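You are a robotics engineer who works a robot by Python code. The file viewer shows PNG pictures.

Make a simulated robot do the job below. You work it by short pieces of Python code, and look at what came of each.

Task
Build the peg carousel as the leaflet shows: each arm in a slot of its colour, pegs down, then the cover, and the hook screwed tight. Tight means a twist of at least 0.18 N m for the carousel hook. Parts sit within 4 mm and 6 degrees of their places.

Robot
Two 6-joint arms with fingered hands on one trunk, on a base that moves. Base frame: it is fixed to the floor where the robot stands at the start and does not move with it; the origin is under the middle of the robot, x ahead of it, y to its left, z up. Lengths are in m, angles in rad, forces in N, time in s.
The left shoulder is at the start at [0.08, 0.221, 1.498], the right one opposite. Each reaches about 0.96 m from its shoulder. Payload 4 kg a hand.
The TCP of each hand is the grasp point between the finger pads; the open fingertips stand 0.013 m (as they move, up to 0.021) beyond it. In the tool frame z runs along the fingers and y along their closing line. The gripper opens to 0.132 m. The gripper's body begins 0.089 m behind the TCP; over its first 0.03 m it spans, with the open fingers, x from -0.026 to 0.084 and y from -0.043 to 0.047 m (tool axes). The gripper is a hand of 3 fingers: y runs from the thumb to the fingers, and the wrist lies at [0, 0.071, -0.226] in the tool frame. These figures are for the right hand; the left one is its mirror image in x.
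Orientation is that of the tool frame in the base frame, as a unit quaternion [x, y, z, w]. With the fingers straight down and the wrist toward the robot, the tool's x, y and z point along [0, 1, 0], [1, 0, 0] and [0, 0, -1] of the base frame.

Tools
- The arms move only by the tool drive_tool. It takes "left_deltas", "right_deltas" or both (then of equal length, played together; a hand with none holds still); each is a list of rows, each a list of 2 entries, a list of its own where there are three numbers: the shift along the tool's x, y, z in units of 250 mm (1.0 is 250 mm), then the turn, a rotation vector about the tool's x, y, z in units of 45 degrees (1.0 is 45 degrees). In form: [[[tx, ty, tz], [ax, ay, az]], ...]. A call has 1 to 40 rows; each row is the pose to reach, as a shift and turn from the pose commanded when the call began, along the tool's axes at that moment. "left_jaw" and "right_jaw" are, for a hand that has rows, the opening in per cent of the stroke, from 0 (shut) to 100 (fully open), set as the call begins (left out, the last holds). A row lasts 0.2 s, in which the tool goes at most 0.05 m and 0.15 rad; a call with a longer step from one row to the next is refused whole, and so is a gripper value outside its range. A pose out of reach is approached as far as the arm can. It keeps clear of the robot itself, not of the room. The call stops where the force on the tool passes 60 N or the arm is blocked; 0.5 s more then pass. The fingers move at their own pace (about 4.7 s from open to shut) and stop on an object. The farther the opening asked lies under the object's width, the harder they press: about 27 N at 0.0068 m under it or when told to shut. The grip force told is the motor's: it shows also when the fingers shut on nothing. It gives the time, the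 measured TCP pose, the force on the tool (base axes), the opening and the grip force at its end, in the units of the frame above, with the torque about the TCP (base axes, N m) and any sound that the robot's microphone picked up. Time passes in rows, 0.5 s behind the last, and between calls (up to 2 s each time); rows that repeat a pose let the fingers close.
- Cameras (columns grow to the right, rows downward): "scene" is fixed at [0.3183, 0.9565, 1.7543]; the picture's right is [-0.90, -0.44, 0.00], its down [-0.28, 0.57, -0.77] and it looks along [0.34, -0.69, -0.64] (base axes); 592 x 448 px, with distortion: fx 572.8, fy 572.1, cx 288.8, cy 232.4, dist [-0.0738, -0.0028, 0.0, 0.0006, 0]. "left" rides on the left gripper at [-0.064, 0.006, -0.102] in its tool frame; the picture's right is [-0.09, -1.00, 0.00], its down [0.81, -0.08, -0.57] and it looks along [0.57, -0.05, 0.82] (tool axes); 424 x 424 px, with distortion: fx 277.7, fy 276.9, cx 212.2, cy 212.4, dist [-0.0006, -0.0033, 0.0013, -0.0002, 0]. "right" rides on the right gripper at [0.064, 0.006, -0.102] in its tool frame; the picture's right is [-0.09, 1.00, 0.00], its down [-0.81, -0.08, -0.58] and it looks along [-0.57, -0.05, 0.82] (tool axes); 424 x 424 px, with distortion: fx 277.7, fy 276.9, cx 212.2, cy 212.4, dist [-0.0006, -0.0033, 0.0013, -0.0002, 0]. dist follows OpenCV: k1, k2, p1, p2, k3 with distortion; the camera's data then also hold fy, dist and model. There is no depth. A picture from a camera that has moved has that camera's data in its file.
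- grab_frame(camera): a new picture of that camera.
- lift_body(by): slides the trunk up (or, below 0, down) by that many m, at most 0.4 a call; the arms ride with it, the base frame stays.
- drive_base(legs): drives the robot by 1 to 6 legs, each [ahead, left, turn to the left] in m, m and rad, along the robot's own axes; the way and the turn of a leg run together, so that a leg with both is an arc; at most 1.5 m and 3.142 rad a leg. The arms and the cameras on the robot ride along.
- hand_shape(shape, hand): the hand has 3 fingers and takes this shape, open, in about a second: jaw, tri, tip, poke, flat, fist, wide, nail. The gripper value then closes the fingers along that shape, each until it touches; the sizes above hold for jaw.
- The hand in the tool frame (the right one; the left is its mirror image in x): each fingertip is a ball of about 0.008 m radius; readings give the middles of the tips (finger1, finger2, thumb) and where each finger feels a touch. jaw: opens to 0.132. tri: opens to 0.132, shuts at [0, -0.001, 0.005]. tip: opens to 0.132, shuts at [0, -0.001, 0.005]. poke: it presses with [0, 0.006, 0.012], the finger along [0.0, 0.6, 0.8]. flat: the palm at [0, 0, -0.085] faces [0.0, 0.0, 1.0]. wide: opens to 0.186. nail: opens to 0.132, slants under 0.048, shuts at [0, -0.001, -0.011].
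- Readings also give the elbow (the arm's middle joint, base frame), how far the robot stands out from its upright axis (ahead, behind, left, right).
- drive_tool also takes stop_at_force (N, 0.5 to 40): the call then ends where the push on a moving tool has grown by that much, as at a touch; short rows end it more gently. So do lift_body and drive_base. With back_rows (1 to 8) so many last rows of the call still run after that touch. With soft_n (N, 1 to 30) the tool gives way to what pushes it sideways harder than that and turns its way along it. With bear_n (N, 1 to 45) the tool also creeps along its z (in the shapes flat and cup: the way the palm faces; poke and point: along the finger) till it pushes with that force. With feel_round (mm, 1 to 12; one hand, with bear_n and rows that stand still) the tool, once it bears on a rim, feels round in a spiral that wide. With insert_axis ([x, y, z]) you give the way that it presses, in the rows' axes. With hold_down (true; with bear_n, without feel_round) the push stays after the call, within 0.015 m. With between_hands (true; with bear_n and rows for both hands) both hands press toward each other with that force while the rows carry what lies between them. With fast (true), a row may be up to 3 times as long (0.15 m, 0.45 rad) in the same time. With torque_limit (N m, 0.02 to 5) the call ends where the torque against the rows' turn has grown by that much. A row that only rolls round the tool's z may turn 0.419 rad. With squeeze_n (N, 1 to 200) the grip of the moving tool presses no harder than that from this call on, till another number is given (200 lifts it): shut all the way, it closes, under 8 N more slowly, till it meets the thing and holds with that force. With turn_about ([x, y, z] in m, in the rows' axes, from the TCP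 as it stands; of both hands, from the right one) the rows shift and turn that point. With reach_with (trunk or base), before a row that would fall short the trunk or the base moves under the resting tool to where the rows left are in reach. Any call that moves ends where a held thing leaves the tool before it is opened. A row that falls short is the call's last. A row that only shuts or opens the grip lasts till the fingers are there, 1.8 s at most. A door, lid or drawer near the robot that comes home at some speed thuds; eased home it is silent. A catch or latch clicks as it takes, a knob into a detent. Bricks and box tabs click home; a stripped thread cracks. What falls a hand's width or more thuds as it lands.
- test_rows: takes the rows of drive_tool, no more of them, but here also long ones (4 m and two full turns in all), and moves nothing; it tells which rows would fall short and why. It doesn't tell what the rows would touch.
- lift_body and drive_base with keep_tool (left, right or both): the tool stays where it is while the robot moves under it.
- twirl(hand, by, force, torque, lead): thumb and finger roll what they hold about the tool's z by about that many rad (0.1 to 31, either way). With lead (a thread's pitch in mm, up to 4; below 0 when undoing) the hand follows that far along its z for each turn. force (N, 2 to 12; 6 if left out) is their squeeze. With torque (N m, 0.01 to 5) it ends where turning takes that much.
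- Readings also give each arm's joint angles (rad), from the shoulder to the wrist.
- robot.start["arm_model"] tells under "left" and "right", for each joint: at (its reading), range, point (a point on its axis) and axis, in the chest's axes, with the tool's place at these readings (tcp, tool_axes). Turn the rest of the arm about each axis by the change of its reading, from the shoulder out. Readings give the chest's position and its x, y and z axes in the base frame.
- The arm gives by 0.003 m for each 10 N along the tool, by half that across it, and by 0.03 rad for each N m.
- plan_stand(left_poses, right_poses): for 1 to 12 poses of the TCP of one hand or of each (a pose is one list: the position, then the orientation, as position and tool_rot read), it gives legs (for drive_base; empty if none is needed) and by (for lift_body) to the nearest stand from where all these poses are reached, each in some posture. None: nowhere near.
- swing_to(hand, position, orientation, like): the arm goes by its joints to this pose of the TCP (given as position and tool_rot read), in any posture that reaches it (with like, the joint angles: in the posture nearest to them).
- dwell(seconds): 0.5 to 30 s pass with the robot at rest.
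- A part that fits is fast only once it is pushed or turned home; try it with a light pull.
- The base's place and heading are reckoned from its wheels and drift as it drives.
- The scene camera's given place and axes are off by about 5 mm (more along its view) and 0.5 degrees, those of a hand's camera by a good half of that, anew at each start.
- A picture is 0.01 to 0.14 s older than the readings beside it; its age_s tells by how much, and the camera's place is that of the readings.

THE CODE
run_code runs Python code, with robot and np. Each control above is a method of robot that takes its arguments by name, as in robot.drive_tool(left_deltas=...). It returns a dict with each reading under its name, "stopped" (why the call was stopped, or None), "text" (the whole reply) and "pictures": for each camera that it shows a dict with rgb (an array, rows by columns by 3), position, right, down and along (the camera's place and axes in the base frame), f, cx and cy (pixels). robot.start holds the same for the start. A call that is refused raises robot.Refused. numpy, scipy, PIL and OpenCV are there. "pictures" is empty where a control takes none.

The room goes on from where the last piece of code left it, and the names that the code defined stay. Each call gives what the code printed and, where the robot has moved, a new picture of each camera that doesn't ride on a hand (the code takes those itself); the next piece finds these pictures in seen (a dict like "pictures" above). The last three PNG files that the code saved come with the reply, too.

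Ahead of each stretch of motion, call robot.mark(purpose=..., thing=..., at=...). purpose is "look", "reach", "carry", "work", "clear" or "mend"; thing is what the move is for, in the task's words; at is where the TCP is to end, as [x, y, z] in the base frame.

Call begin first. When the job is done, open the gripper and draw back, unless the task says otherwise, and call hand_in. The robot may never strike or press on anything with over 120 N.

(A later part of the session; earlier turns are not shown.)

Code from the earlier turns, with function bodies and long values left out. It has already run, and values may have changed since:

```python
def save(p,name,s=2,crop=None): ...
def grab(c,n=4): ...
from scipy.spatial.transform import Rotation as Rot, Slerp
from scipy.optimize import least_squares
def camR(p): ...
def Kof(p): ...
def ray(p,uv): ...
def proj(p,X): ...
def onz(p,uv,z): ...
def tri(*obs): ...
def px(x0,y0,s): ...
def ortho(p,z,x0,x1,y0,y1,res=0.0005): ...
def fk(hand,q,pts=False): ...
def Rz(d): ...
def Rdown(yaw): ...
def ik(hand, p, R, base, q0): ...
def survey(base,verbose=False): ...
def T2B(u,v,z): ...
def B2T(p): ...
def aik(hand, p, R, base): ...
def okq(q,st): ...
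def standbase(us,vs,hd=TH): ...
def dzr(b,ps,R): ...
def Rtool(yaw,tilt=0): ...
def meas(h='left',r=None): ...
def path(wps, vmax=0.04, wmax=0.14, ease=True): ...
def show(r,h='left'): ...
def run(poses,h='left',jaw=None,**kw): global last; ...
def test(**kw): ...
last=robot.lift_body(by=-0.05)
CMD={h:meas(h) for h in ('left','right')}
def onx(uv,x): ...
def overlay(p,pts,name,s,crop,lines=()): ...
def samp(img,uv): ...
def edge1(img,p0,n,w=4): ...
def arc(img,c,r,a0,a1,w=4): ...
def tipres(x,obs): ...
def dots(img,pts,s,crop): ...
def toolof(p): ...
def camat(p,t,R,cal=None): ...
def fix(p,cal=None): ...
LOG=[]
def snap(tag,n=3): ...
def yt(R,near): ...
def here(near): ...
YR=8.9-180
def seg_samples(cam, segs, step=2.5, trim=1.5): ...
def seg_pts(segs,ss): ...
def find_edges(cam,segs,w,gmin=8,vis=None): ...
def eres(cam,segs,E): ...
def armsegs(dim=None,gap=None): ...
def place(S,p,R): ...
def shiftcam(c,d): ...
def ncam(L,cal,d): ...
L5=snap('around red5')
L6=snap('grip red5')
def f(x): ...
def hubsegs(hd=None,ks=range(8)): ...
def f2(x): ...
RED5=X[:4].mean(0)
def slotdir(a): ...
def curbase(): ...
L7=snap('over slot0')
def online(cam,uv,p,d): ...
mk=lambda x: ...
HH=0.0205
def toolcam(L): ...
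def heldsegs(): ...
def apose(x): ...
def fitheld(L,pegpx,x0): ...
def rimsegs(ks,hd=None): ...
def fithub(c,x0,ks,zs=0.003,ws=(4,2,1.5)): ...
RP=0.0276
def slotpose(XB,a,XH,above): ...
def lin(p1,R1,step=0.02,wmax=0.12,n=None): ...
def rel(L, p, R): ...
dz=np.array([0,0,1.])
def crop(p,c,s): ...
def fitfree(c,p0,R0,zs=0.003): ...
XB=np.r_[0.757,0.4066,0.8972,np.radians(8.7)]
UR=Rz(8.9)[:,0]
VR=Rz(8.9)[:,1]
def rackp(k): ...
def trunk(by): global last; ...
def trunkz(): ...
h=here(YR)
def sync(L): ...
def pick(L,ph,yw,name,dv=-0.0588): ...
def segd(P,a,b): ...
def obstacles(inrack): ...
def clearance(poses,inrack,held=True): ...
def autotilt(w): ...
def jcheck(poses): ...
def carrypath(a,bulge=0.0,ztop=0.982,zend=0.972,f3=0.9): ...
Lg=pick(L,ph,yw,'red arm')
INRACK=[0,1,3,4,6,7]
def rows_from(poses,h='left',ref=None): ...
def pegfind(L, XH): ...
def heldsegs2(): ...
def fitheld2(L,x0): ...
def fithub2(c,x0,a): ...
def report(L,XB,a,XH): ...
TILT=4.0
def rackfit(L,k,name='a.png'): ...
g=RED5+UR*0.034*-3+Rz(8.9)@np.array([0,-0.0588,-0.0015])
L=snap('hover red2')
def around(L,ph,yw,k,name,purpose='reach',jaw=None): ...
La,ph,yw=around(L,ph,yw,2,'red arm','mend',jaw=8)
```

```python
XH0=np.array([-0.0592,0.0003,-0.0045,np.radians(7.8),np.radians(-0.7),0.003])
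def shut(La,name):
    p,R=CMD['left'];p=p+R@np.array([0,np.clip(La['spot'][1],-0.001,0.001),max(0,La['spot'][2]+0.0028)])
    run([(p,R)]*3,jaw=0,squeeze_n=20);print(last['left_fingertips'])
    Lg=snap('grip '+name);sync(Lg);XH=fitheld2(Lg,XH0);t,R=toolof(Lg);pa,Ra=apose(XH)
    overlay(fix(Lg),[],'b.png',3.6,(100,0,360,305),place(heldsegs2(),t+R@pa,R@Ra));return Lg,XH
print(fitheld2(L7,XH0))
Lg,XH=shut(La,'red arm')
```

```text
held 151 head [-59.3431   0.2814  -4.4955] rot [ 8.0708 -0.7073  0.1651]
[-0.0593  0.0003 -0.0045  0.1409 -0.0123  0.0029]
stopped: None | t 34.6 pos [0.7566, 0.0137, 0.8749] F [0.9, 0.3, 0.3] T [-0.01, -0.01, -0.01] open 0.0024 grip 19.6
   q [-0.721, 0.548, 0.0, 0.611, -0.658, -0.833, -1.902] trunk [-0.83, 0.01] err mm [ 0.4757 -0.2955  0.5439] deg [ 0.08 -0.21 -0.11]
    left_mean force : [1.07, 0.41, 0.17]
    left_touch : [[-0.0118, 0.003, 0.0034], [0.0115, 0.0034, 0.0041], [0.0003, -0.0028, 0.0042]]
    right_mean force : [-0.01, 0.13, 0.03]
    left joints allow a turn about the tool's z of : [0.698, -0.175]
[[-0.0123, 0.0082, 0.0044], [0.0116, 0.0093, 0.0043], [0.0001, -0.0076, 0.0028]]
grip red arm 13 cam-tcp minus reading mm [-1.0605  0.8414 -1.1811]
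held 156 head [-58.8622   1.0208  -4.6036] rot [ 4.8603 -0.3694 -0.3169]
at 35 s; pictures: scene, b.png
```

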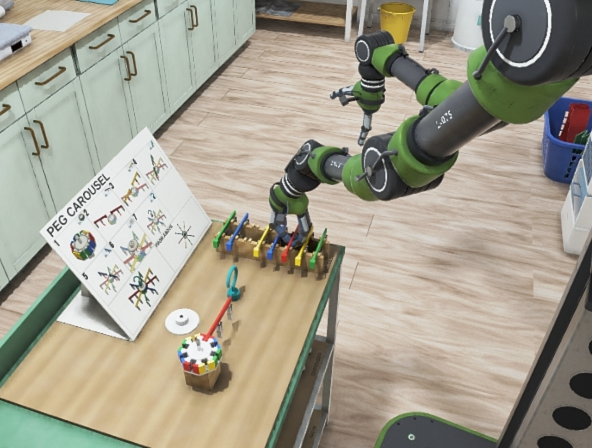

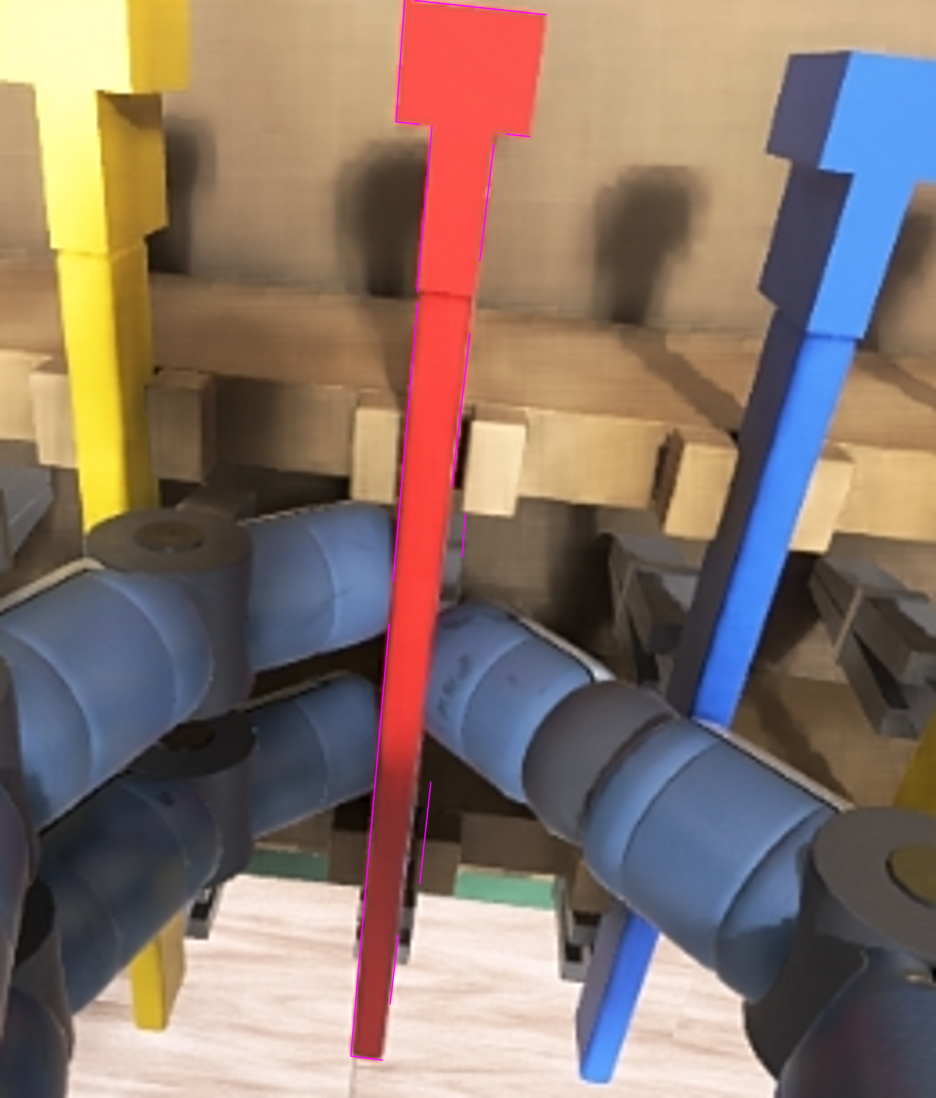

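```python
def plan(a,**kw):
    P=carrypath(a,**kw);p,R=CMD['left'];P=[(p+dz*0.005,R)]+P
    jcheck(P);tt=test(left_deltas=rows_from(P[:40]));print(clearance(P,INRACK),tt);return P,tt.strip()=='every row is in reach'
pc,ok=plan(180,bulge=0.045,zend=0.94)
for p,R in pc[-5:]+[slotpose(XB,180,XH,-0.021)]: print(p,yt(R,0),aik('left',p,R,curbase()))
print(aik('left',*meas(),curbase()),last['left_joint angles'])
```

```text
rows 29 q5 min -1.988 q6 -2.14 -0.15 stretch left 0.0141
{'stud': 0.02, 'arm0': 0.026, 'rack0': 0.046, 'rack1': 0.012, 'rack3': 0.014, 'rack4': 0.039, 'rack6': 0.072, 'rack7': 0.098, 'hook': 0.024} every row is in reach
[0.7584 0.4652 0.971 ] [np.float64(-2.1899925962956672), np.float64(21.993967058696747)] (array([ 0.253 ,  0.1901,  0.    ,  1.4565, -0.0967, -1.9505, -0.3165]), np.float64(0.13491781784793133))
[0.7478 0.4846 0.954 ] [np.float64(5.5170273319547505), np.float64(19.614104012675938)] (array([ 0.2911,  0.2043,  0.    ,  1.3898, -0.0737, -1.9465, -0.2128]), np.float64(0.12125847705357029))
[0.7436 0.4921 0.9304] [np.float64(8.399155176589744), np.float64(12.943617454744171)] (array([ 0.2991,  0.2893,  0.    ,  1.2015, -0.0763, -1.9611, -0.1678]), np.float64(0.08634291065971633))
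[0.7436 0.4921 0.9217] [np.float64(8.399155176589744), np.float64(7.55383426179481)] (array([ 0.2923,  0.369 ,  0.    ,  1.0502, -0.0869, -1.983 , -0.1606]), np.float64(0.06232195818909003))
[0.7436 0.4921 0.9179] [np.float64(8.399155176589744), np.float64(4.859170341990144)] (array([ 0.2862,  0.4129,  0.    ,  0.9645, -0.0956, -1.9875, -0.1519]), np.float64(0.05038301304035775))
[0.7436 0.4921 0.8924] [np.float64(8.399155176589744), np.float64(4.859170341990144)] (array([ 0.2862,  0.4497,  0.    ,  0.8269, -0.0919, -1.8871, -0.1418]), np.float64(0.033781840787861506))
(array([-0.7154,  0.5708,  0.    ,  0.5589, -0.6705, -0.8108, -1.8872]), np.float64(0.010819435702076219)) [-0.721, 0.548, 0.0, 0.611, -0.658, -0.833, -1.902]
at 35 s; pictures: scene
```

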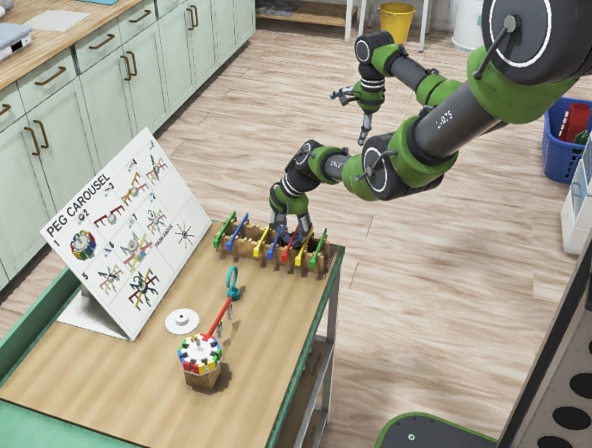

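```python
def carry(pc,a,name):
    global XH
    robot.mark(purpose='carry',thing=name,at=(pc[-1][0]-dz*0.025).tolist())
    parts=[pc] if len(pc)<=40 else [pc[:len(pc)-12],pc[len(pc)-12:]]
    for P_ in parts:
        r=run(P_);assert r['stopped'] is None
    L=snap(f'hover slot{a}');sync(L)
    XH=fitheld2(L,XH);XBl=fithub2(fix(L),XB,a);report(L,XBl,a,XH);return L,XBl
p,R=pc[-1];pc[-1]=(p+dz*0.002,R@Rot.from_euler('x',-1.5,degrees=True).as_matrix())
L,XBl=carry(pc,180,'red arm')
```

```text
stopped: None | t 41.5 pos [0.7433, 0.4937, 0.9199] F [-0.8, -0.2, 0.4] T [0.03, -0.02, 0.03] open 0.0024 grip 20.1
   q [0.29, 0.382, 0.0, 1.031, -0.094, -1.997, -0.157] trunk [-0.83, 0.01] err mm [-0.3024  1.6487 -0.0195] deg [-0.14  0.39 -0.09]
    left_touch : [[-0.0122, 0.0029, 0.0032], [0.0111, 0.0034, 0.003], [-0.0013, -0.0014, 0.0042]]
    left joints allow a turn about the tool's z of : [2.793, -3.142]
hover slot180 14 cam-tcp minus reading mm [-0.5516  1.3027  0.1691]
held 161 head [-58.9092   1.4145  -4.7239] rot [ 5.2122 -0.3981 -0.6033]
hub 61 [0.7564 0.4075 0.898 ] [-0.0153 -0.003   0.898 ] yaw 8.24
foot bottom vs pocket (radial, side, up) mm [ 1.9496 -0.3878  6.0487] rot [-0.8978  0.0473  0.6785]
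at 42 s; pictures: scene, a.png, b.png, c.png
```

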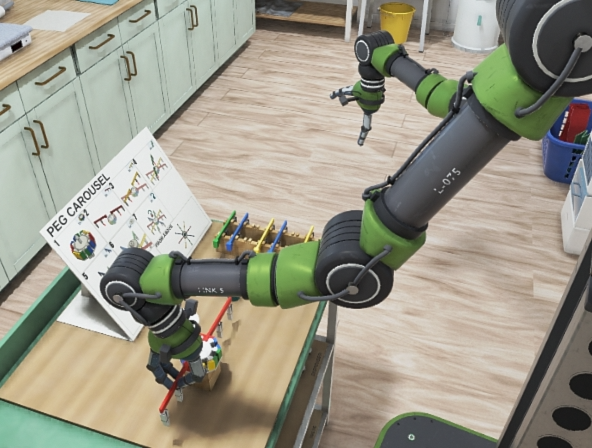

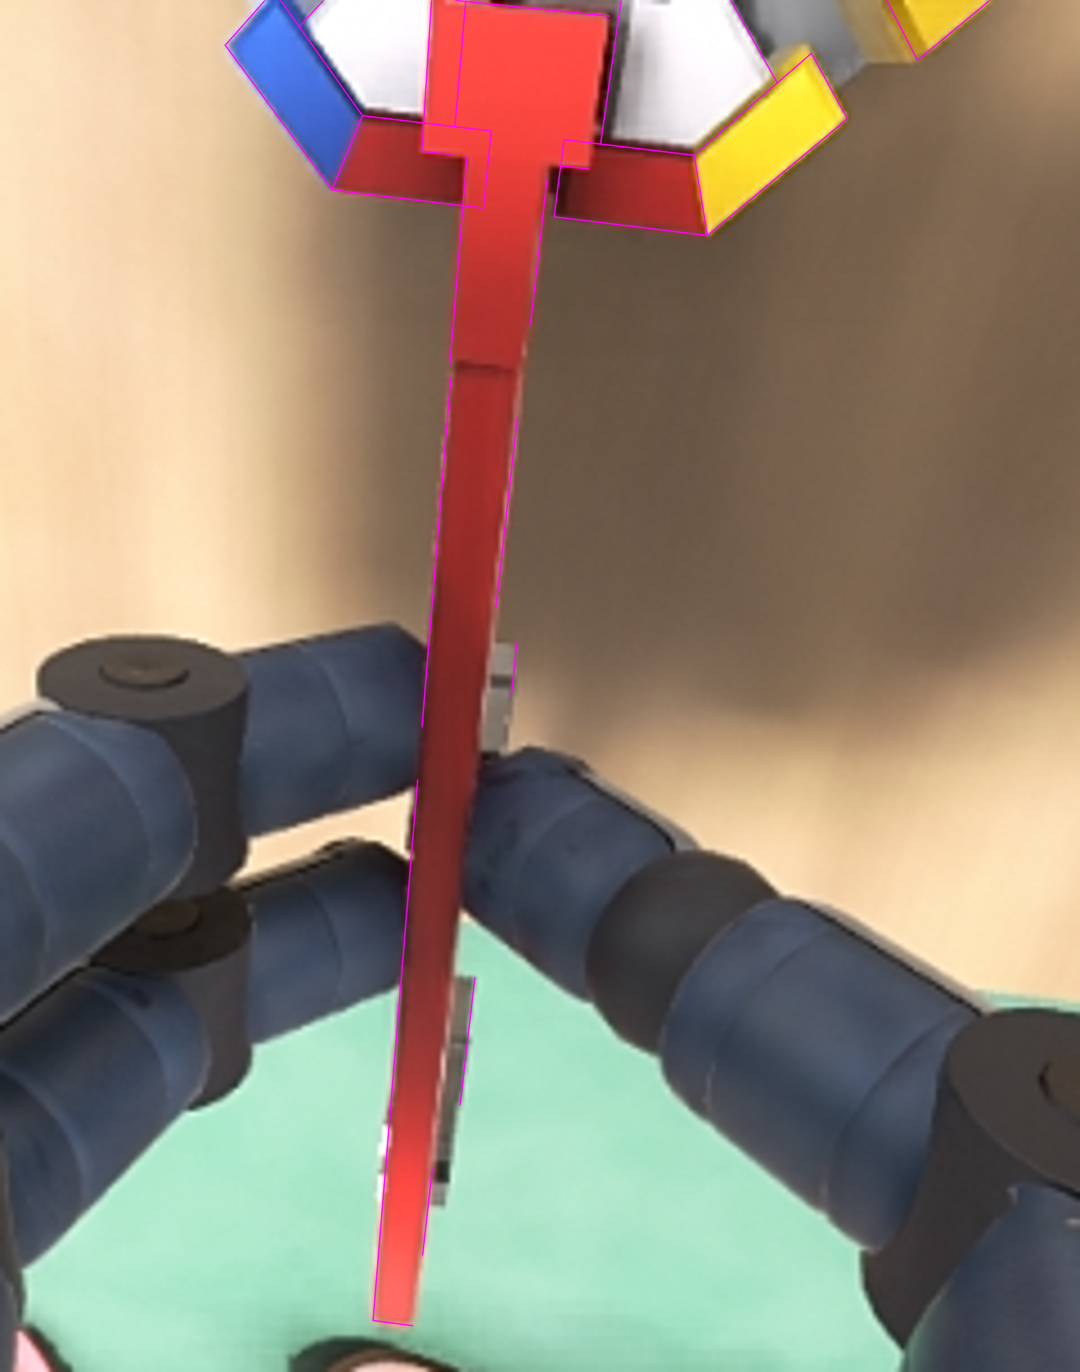

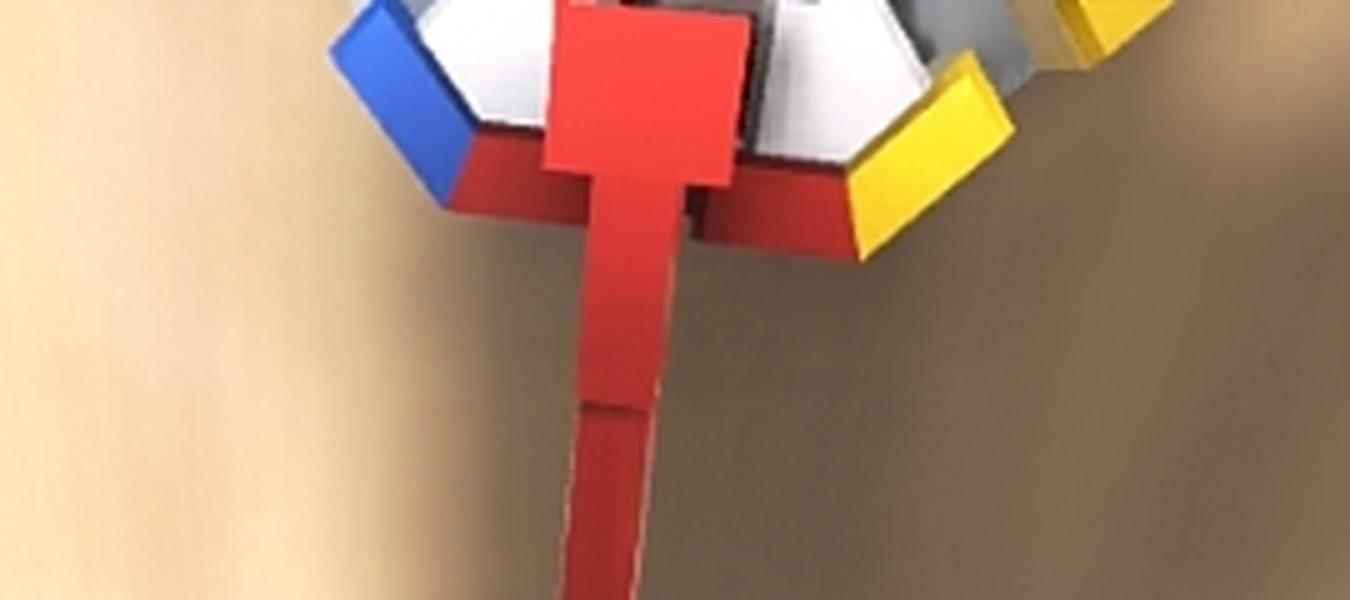

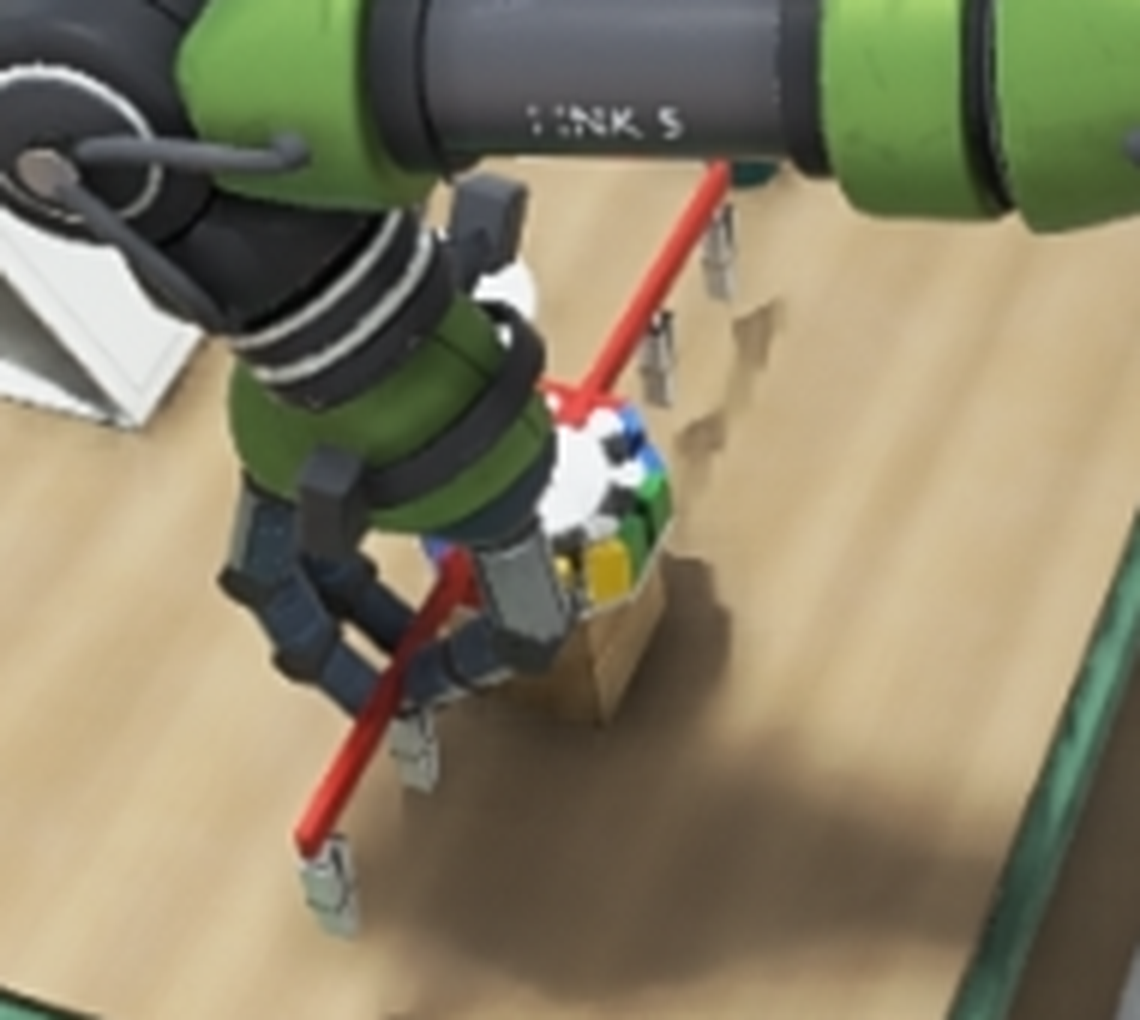

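```python
def footerr(L,XBl,a):
    t,R=toolof(L);pa,Ra=apose(XH);Rs=Rz(np.degrees(XBl[3])-90+a)
    return Rs.T@(t+R@(pa+Ra@np.array([0,0,-HH]))-XBl[:3])-[RP,0,0]
def mouth(L,XBl,a):
    global XH
    g,Rg=rel(L,*slotpose(XBl,a,XH,0.0012))
    run([(g+dz*0.001,Rg),(g,Rg)])
    L=snap(f'mouth slot{a}');sync(L);XH=fitheld2(L,XH);XBl=fithub2(fix(L),XB,a);report(L,XBl,a,XH);return L,XBl
def down(L,XBl,a,name,depth=0.0215):
    g,Rg=rel(L,*slotpose(XBl,a,XH,0.0))
    robot.mark(purpose='work',thing=name,at=(g-dz*depth).tolist())
    run([(g-dz*d,Rg) for d in (-0.0003,0.002,0.006,0.0105,0.015,0.018,0.020,depth)],stop_at_force=3)
    L=snap(f'down slot{a}');sync(L);Xd=fitheld2(L,XH);XBl=fithub2(fix(L),XB,a);report(L,XBl,a,Xd);return L,XBl
L,XBl=mouth(L,XBl,180)
e=footerr(L,XBl,180)
if np.abs(e[:2]).max()<0.0012: L,XBl=down(L,XBl,180,'red arm')
```

```text
stopped: None | t 42.2 pos [0.7457, 0.4899, 0.9154] F [0.4, 1.9, 0.4] T [-0.01, -0.02, 0.0] open 0.0024 grip 20.1
   q [0.283, 0.4, 0.0, 0.99, -0.094, -1.981, -0.159] trunk [-0.83, 0.01] err mm [ 2.3362 -2.5976  0.7009] deg [-0.34 -0.09  0.13]
    left_touch : [[-0.0122, 0.0028, 0.0033], [0.011, 0.0034, 0.0035], [0.0, -0.003, 0.0037]]
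    left joints allow a turn about the tool's z of : [2.793, -3.142]
mouth slot180 15 cam-tcp minus reading mm [ 0.2341  0.7285 -0.6856]
held 178 head [-58.6946   1.1878  -7.08  ] rot [ 5.3437 -1.7051 -0.2964]
hub 68 [0.758  0.4059 0.8977] [-0.014  -0.0049  0.8977] yaw 8.1
foot bottom vs pocket (radial, side, up) mm [-1.2366 -0.2738  3.3929] rot [-0.1897  1.4342 -0.0488]
at 42 s; pictures: scene, a.png, b.png, c.png
```

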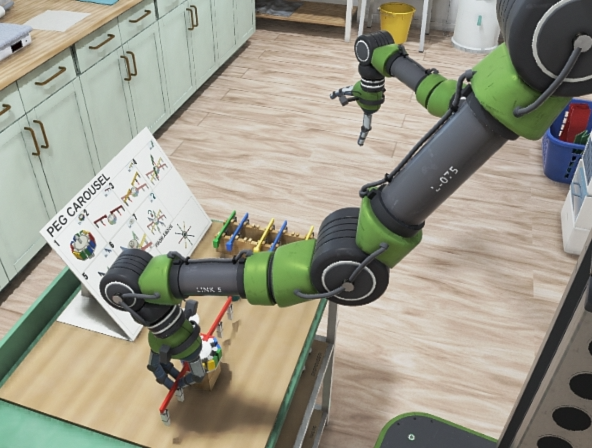

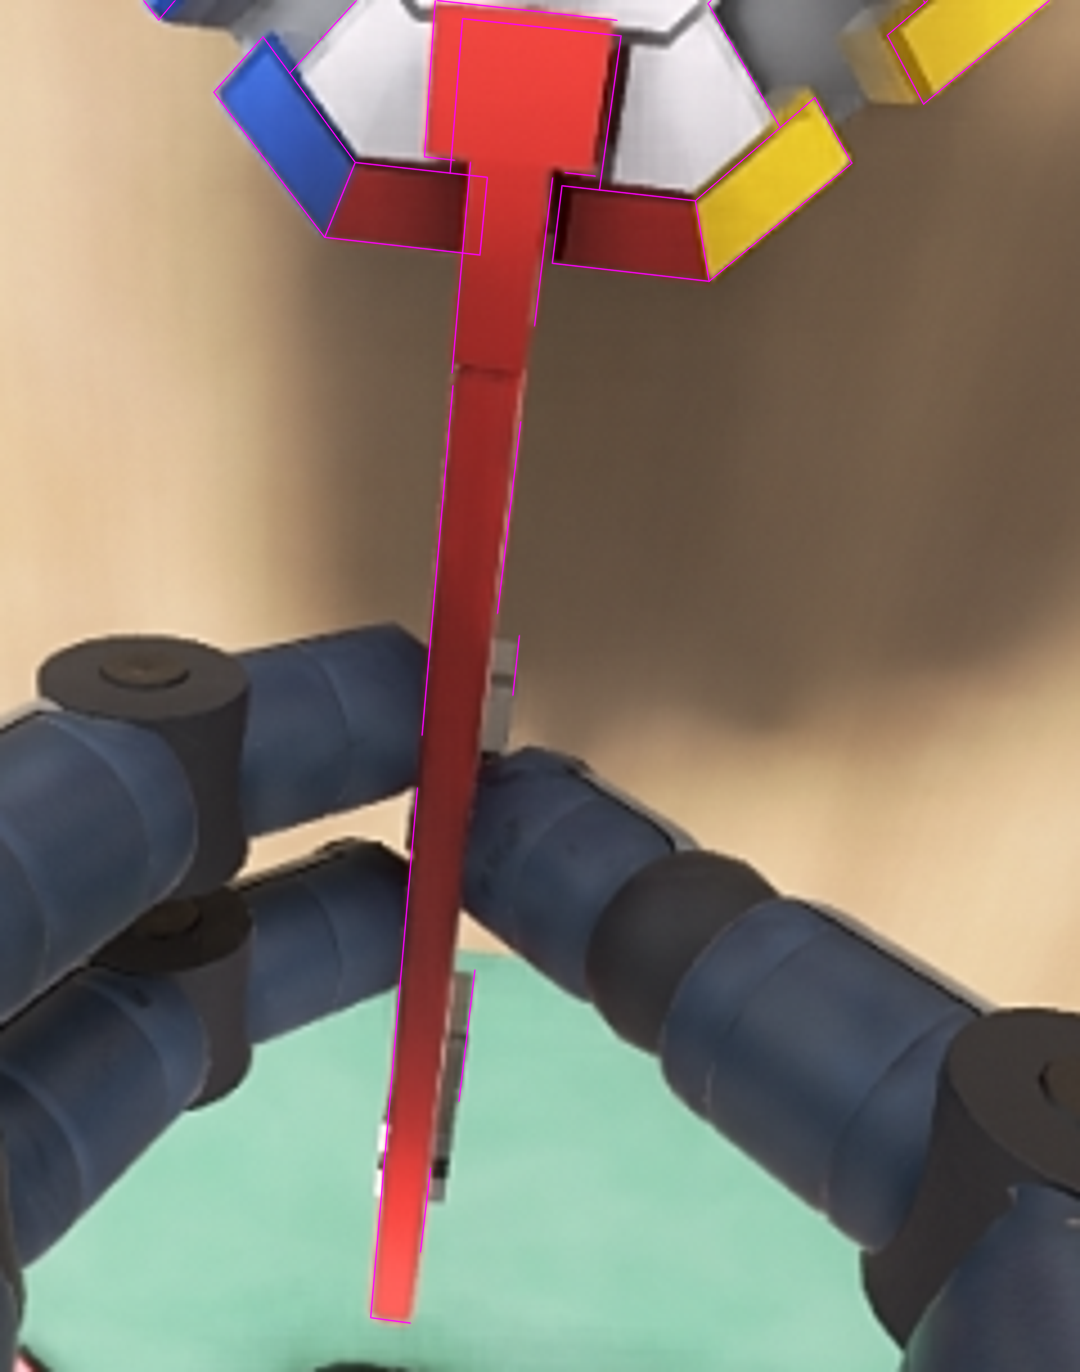

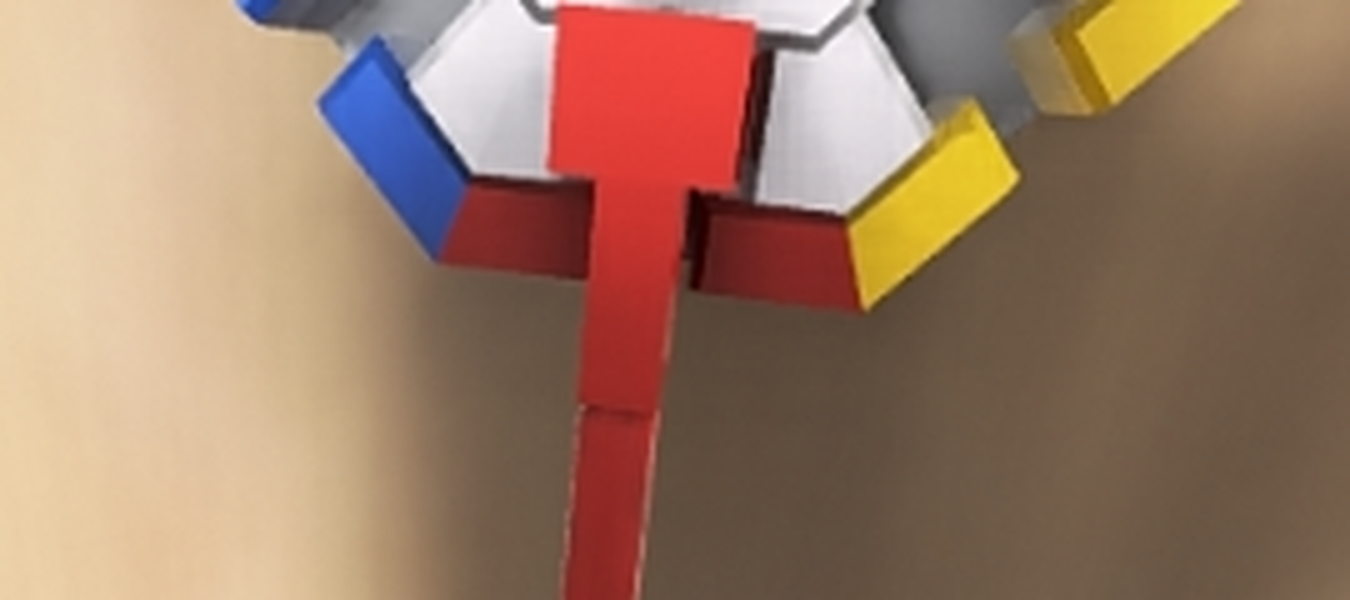

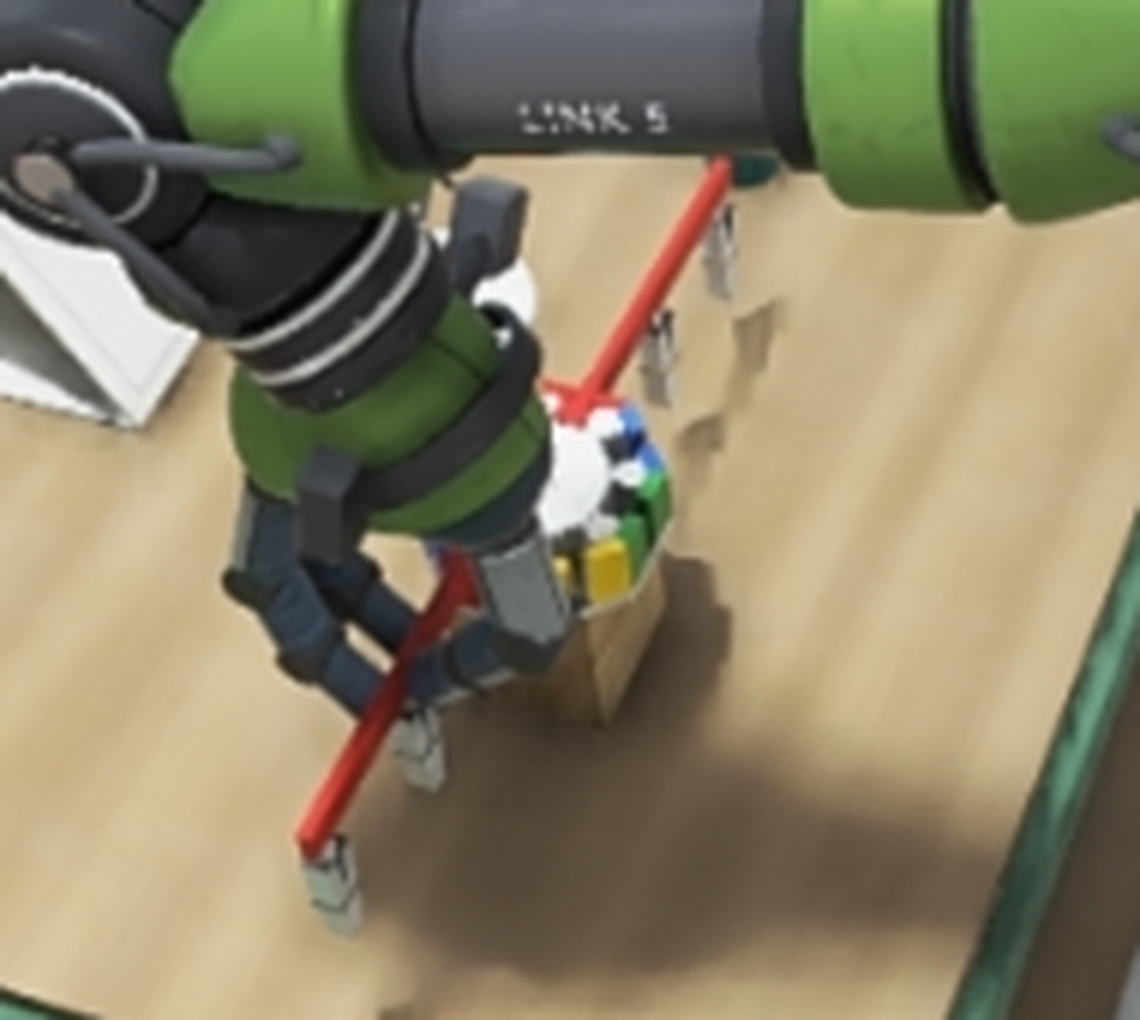

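```python
XH[2]=-0.0055;XH[4]=np.radians(-1.2)
def down(L,XBl,a,name,gain=0.7,depth=0.0195):
    e=footerr(L,XBl,a);Rs=Rz(np.degrees(XBl[3])-90+a)
    g,Rg=rel(L,*slotpose(XBl,a,XH,0.0));g=g+(1-gain)*Rs@np.r_[e[:2],0]
    robot.mark(purpose='work',thing=name,at=(g-dz*depth).tolist())
    ds=[-min(e[2],0.004)]+[d for d in (-0.0015,0.001,0.005,0.0095,0.014,0.017) if d>-e[2]+0.001]+[depth]
    run([(g-dz*d,Rg) for d in ds],stop_at_force=3)
    L=snap(f'down slot{a}');sync(L);Xd=fitheld2(L,XH);XBl=fithub2(fix(L),XB,a);report(L,XBl,a,Xd);return L,XBl
L,XBl=down(L,XBl,180,'red arm')
```

```text
stopped: None | t 44.0 pos [0.7448, 0.4913, 0.8953] F [-0.2, 1.8, 1.4] T [-0.04, 0.0, 0.04] open 0.0027 grip 19.9
   q [0.276, 0.428, 0.0, 0.881, -0.103, -1.908, -0.141] trunk [-0.83, 0.01] err mm [-0.1788  0.5994  1.1008] deg [ 0.03 -0.04 -0.02]
    left_touch : [[-0.0124, 0.003, 0.0048], [0.0114, 0.0027, 0.0035], [-0.0008, -0.0032, 0.0039]]
    left joints allow a turn about the tool's z of : [2.793, -3.142]
down slot180 16 cam-tcp minus reading mm [ 1.1979  0.3963 -0.1372]
held 171 head [-58.6152   1.072   -5.8231] rot [ 4.7031 -1.4464 -0.5299]
hub 81 [0.7586 0.4064 0.8981] [-0.0133 -0.0045  0.8981] yaw 8.27
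foot bottom vs pocket (radial, side, up) mm [ -0.2208  -0.1718 -18.8352] rot [-0.5685  0.2533  0.0559]
at 44 s; pictures: scene, a.png, b.png, c.png
```

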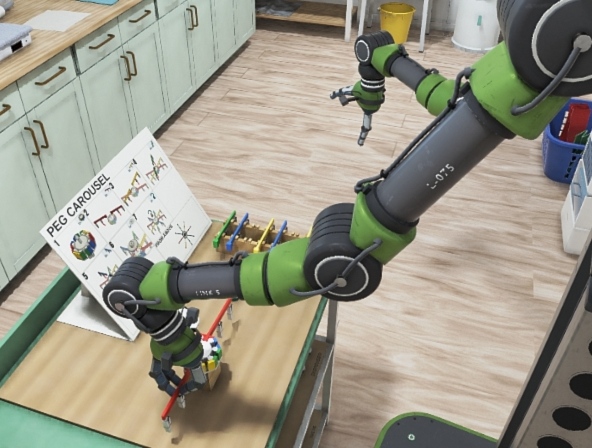

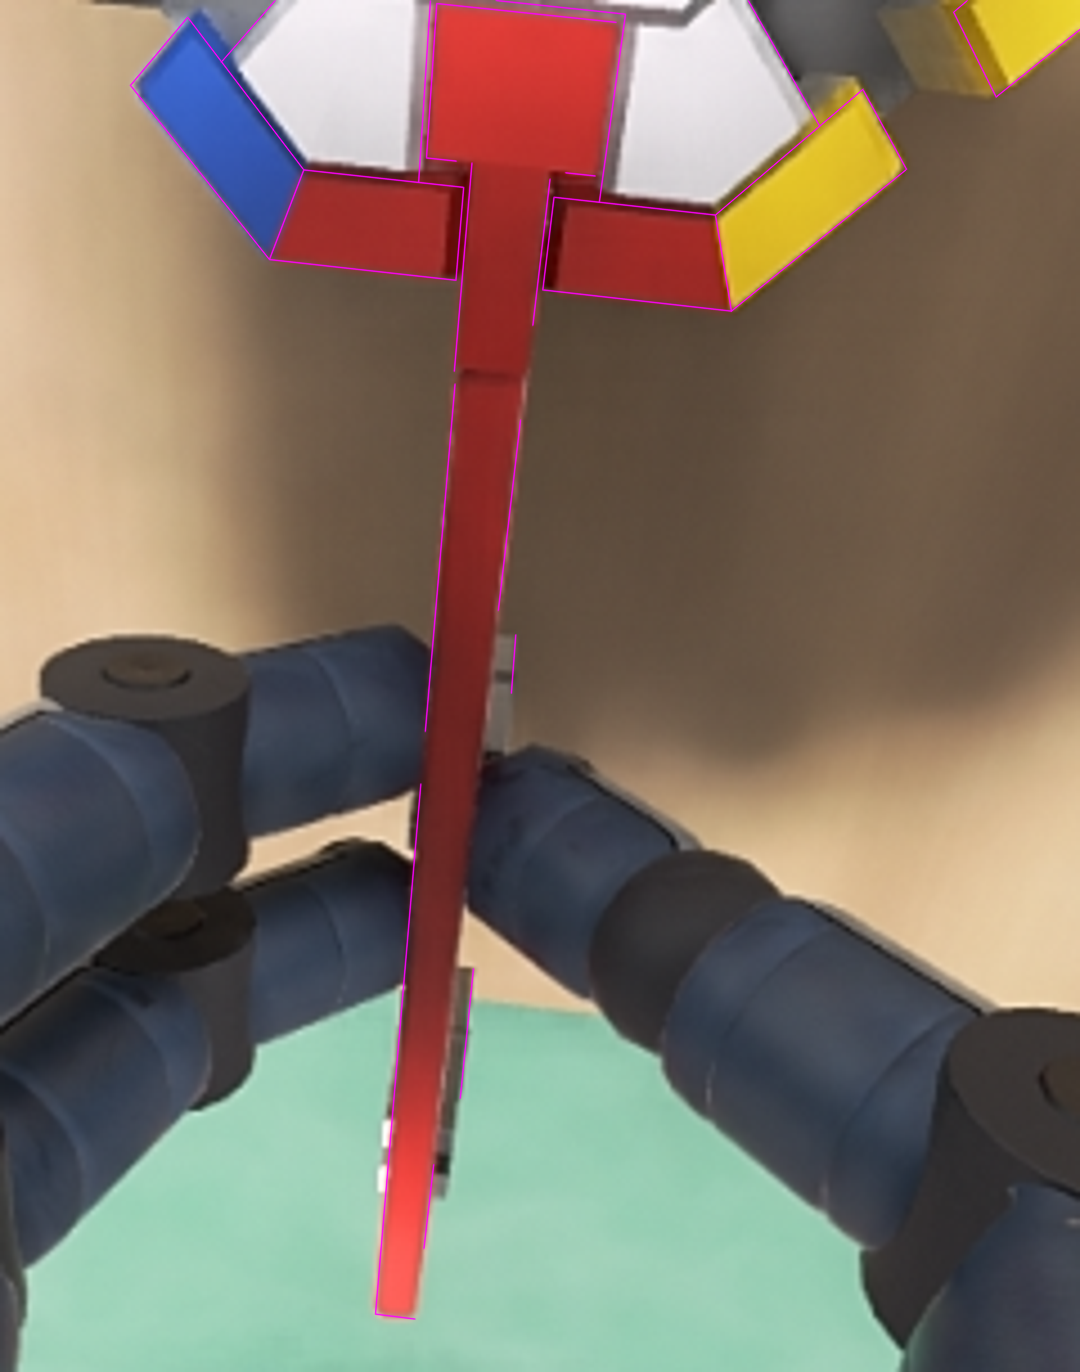

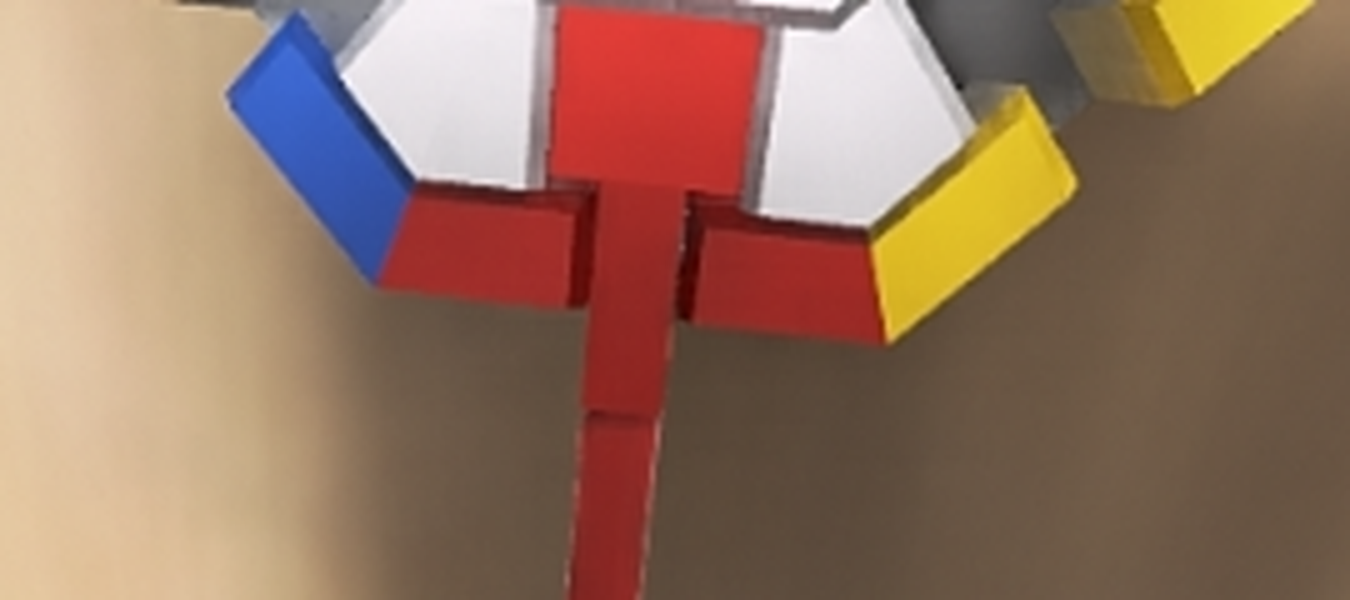

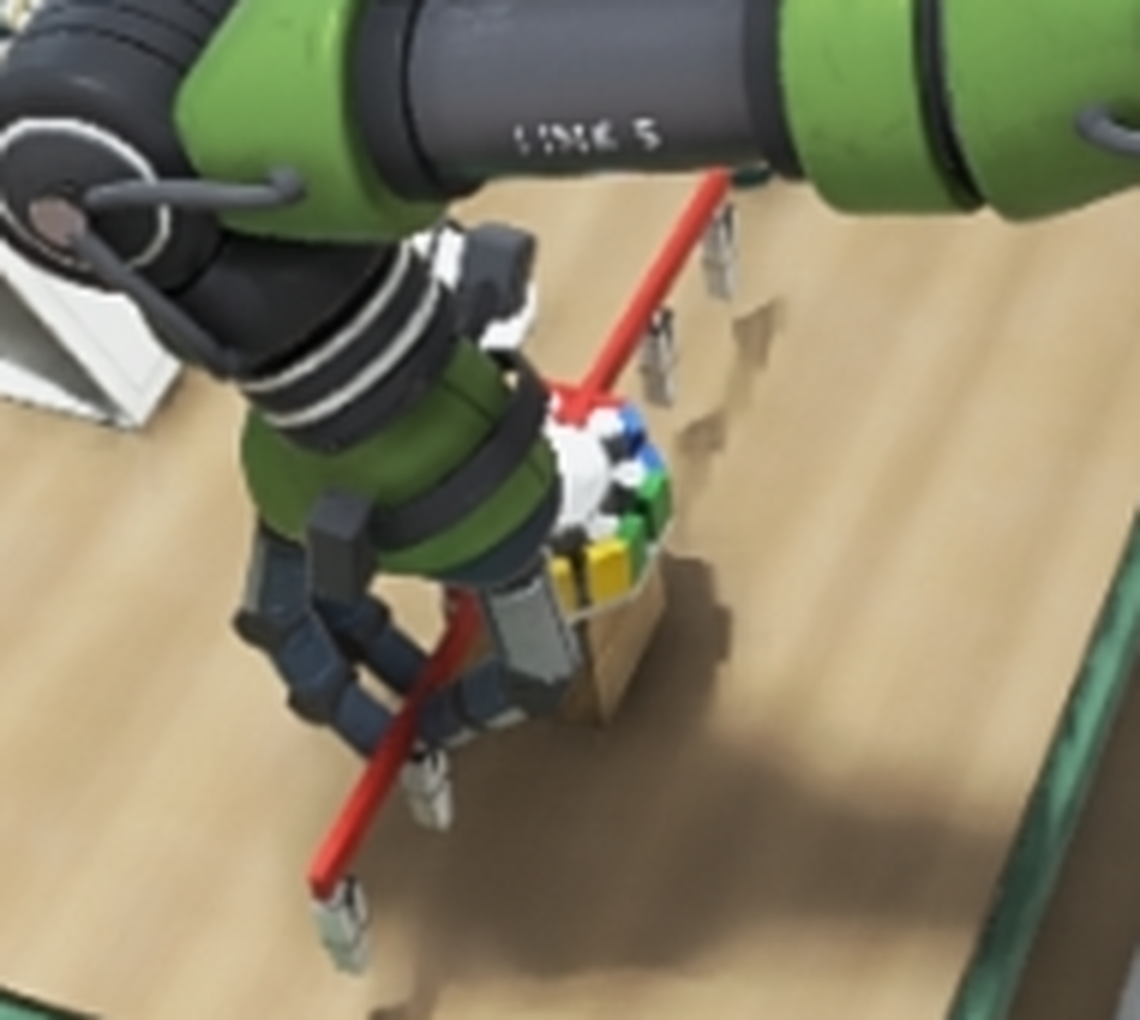

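```python
Lb=L
p,R=CMD['left'];o=Rz(8.5+90)[:,0]*0.0005
run([(p+o-dz*0.001,R),(p+o-dz*0.002,R),(p+o-dz*0.002,R),(p+o-dz*0.002,R)],stop_at_force=4)
L=snap('press slot180');sync(L)
def fitheld3(L,x0):
    # grip spot's height held fixed, pitch free
    c=toolcam(L);mk=lambda x:place(heldsegs2(),*apose(x));best=None
    spot=lambda x:place(np.array([0.059,0,0]),*apose(x))
    for dp in (-0.06,-0.04,-0.02,0,0.02):
      for dr in (-0.03,0,0.03):
        x=np.array(x0,float)+[0,0,dp*0.059,dr,dp,0]
        for w in (3,2,1.2):
            E=find_edges(c,mk(x),w);wt=np.array([3 if s_[0] in (0,1,2,3) else 1 for s_ in E[0]])
            s=least_squares(lambda x:np.r_[eres(c,mk(x),E)/0.4*wt,(spot(x)[2]-spot(x0)[2])/0.00003,(x[4]-x0[4])/0.03],x,x_scale=0.001,loss='soft_l1',max_nfev=15);x=s.x
        sc_=(np.exp(-(eres(c,mk(x),E)/0.7)**2)*wt).sum()
        if best is None or sc_>best[0]: best=(sc_,x)
    x=best[1];print('held',round(best[0]),'head',x[:3]*1000,'rot',np.degrees(x[3:6]));return x
for q in (LOG[14],LOG[15],Lb,L):
    Xd=fitheld3(q,XH);XBl=fithub2(fix(q),XB,180);report(q,XBl,180,Xd)
```

```text
stopped: None | t 44.9 pos [0.7455, 0.4913, 0.8947] F [0.5, 1.0, 1.7] T [-0.07, -0.04, 0.03] open 0.0027 grip 20.3
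   q [0.279, 0.431, 0.0, 0.871, -0.101, -1.899, -0.143] trunk [-0.83, 0.01] err mm [ 0.675  -0.6926  1.9686] deg [-0.26  0.07  0.11]
    left_mean force : [0.02, 0.19, 2.14]
    left_touch : [[-0.0119, 0.0021, 0.0036], [0.0114, 0.0021, 0.0046], [0.0003, -0.0029, 0.0033]]
    right_mean force : [-0.29, -0.21, -0.38]
    left joints allow a turn about the tool's z of : [2.793, -3.142]
press slot180 17 cam-tcp minus reading mm [-1.101   0.646  -0.5355]
held 149 head [-58.9077   1.3969  -4.6229] rot [ 5.3318 -0.3544 -0.5913]
hub 61 [0.7564 0.4075 0.898 ] [-0.0153 -0.003   0.898 ] yaw 8.24
foot bottom vs pocket (radial, side, up) mm [ 1.9673 -0.3382  5.9458] rot [-0.7783  0.0031  0.6692]
held 150 head [-58.7558   1.1486  -5.1327] rot [ 5.5059 -0.8269 -0.3061]
hub 68 [0.758  0.4059 0.8977] [-0.014  -0.0049  0.8977] yaw 8.1
foot bottom vs pocket (radial, side, up) mm [-0.9753 -0.3655  1.4451] rot [-0.03    0.5575  0.0037]
held 153 head [-58.6144   1.0589  -5.7112] rot [ 4.7531 -1.4057 -0.5212]
hub 81 [0.7586 0.4064 0.8981] [-0.0133 -0.0045  0.8981] yaw 8.27
foot bottom vs pocket (radial, side, up) mm [ -0.2028  -0.1512 -18.9481] rot [-0.5185  0.2122  0.0496]
held 160 head [-58.274    1.1184  -8.1344] rot [ 4.6713 -3.764  -0.5268]
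hub 80 [0.7569 0.4061 0.8994] [-0.0151 -0.0045  0.8994] yaw 8.19
foot bottom vs pocket (radial, side, up) mm [ -0.2115  -0.073  -18.6743] rot [-0.5378  2.65   -0.0341]
at 45 s; pictures: scene, a.png, b.png, c.png
```

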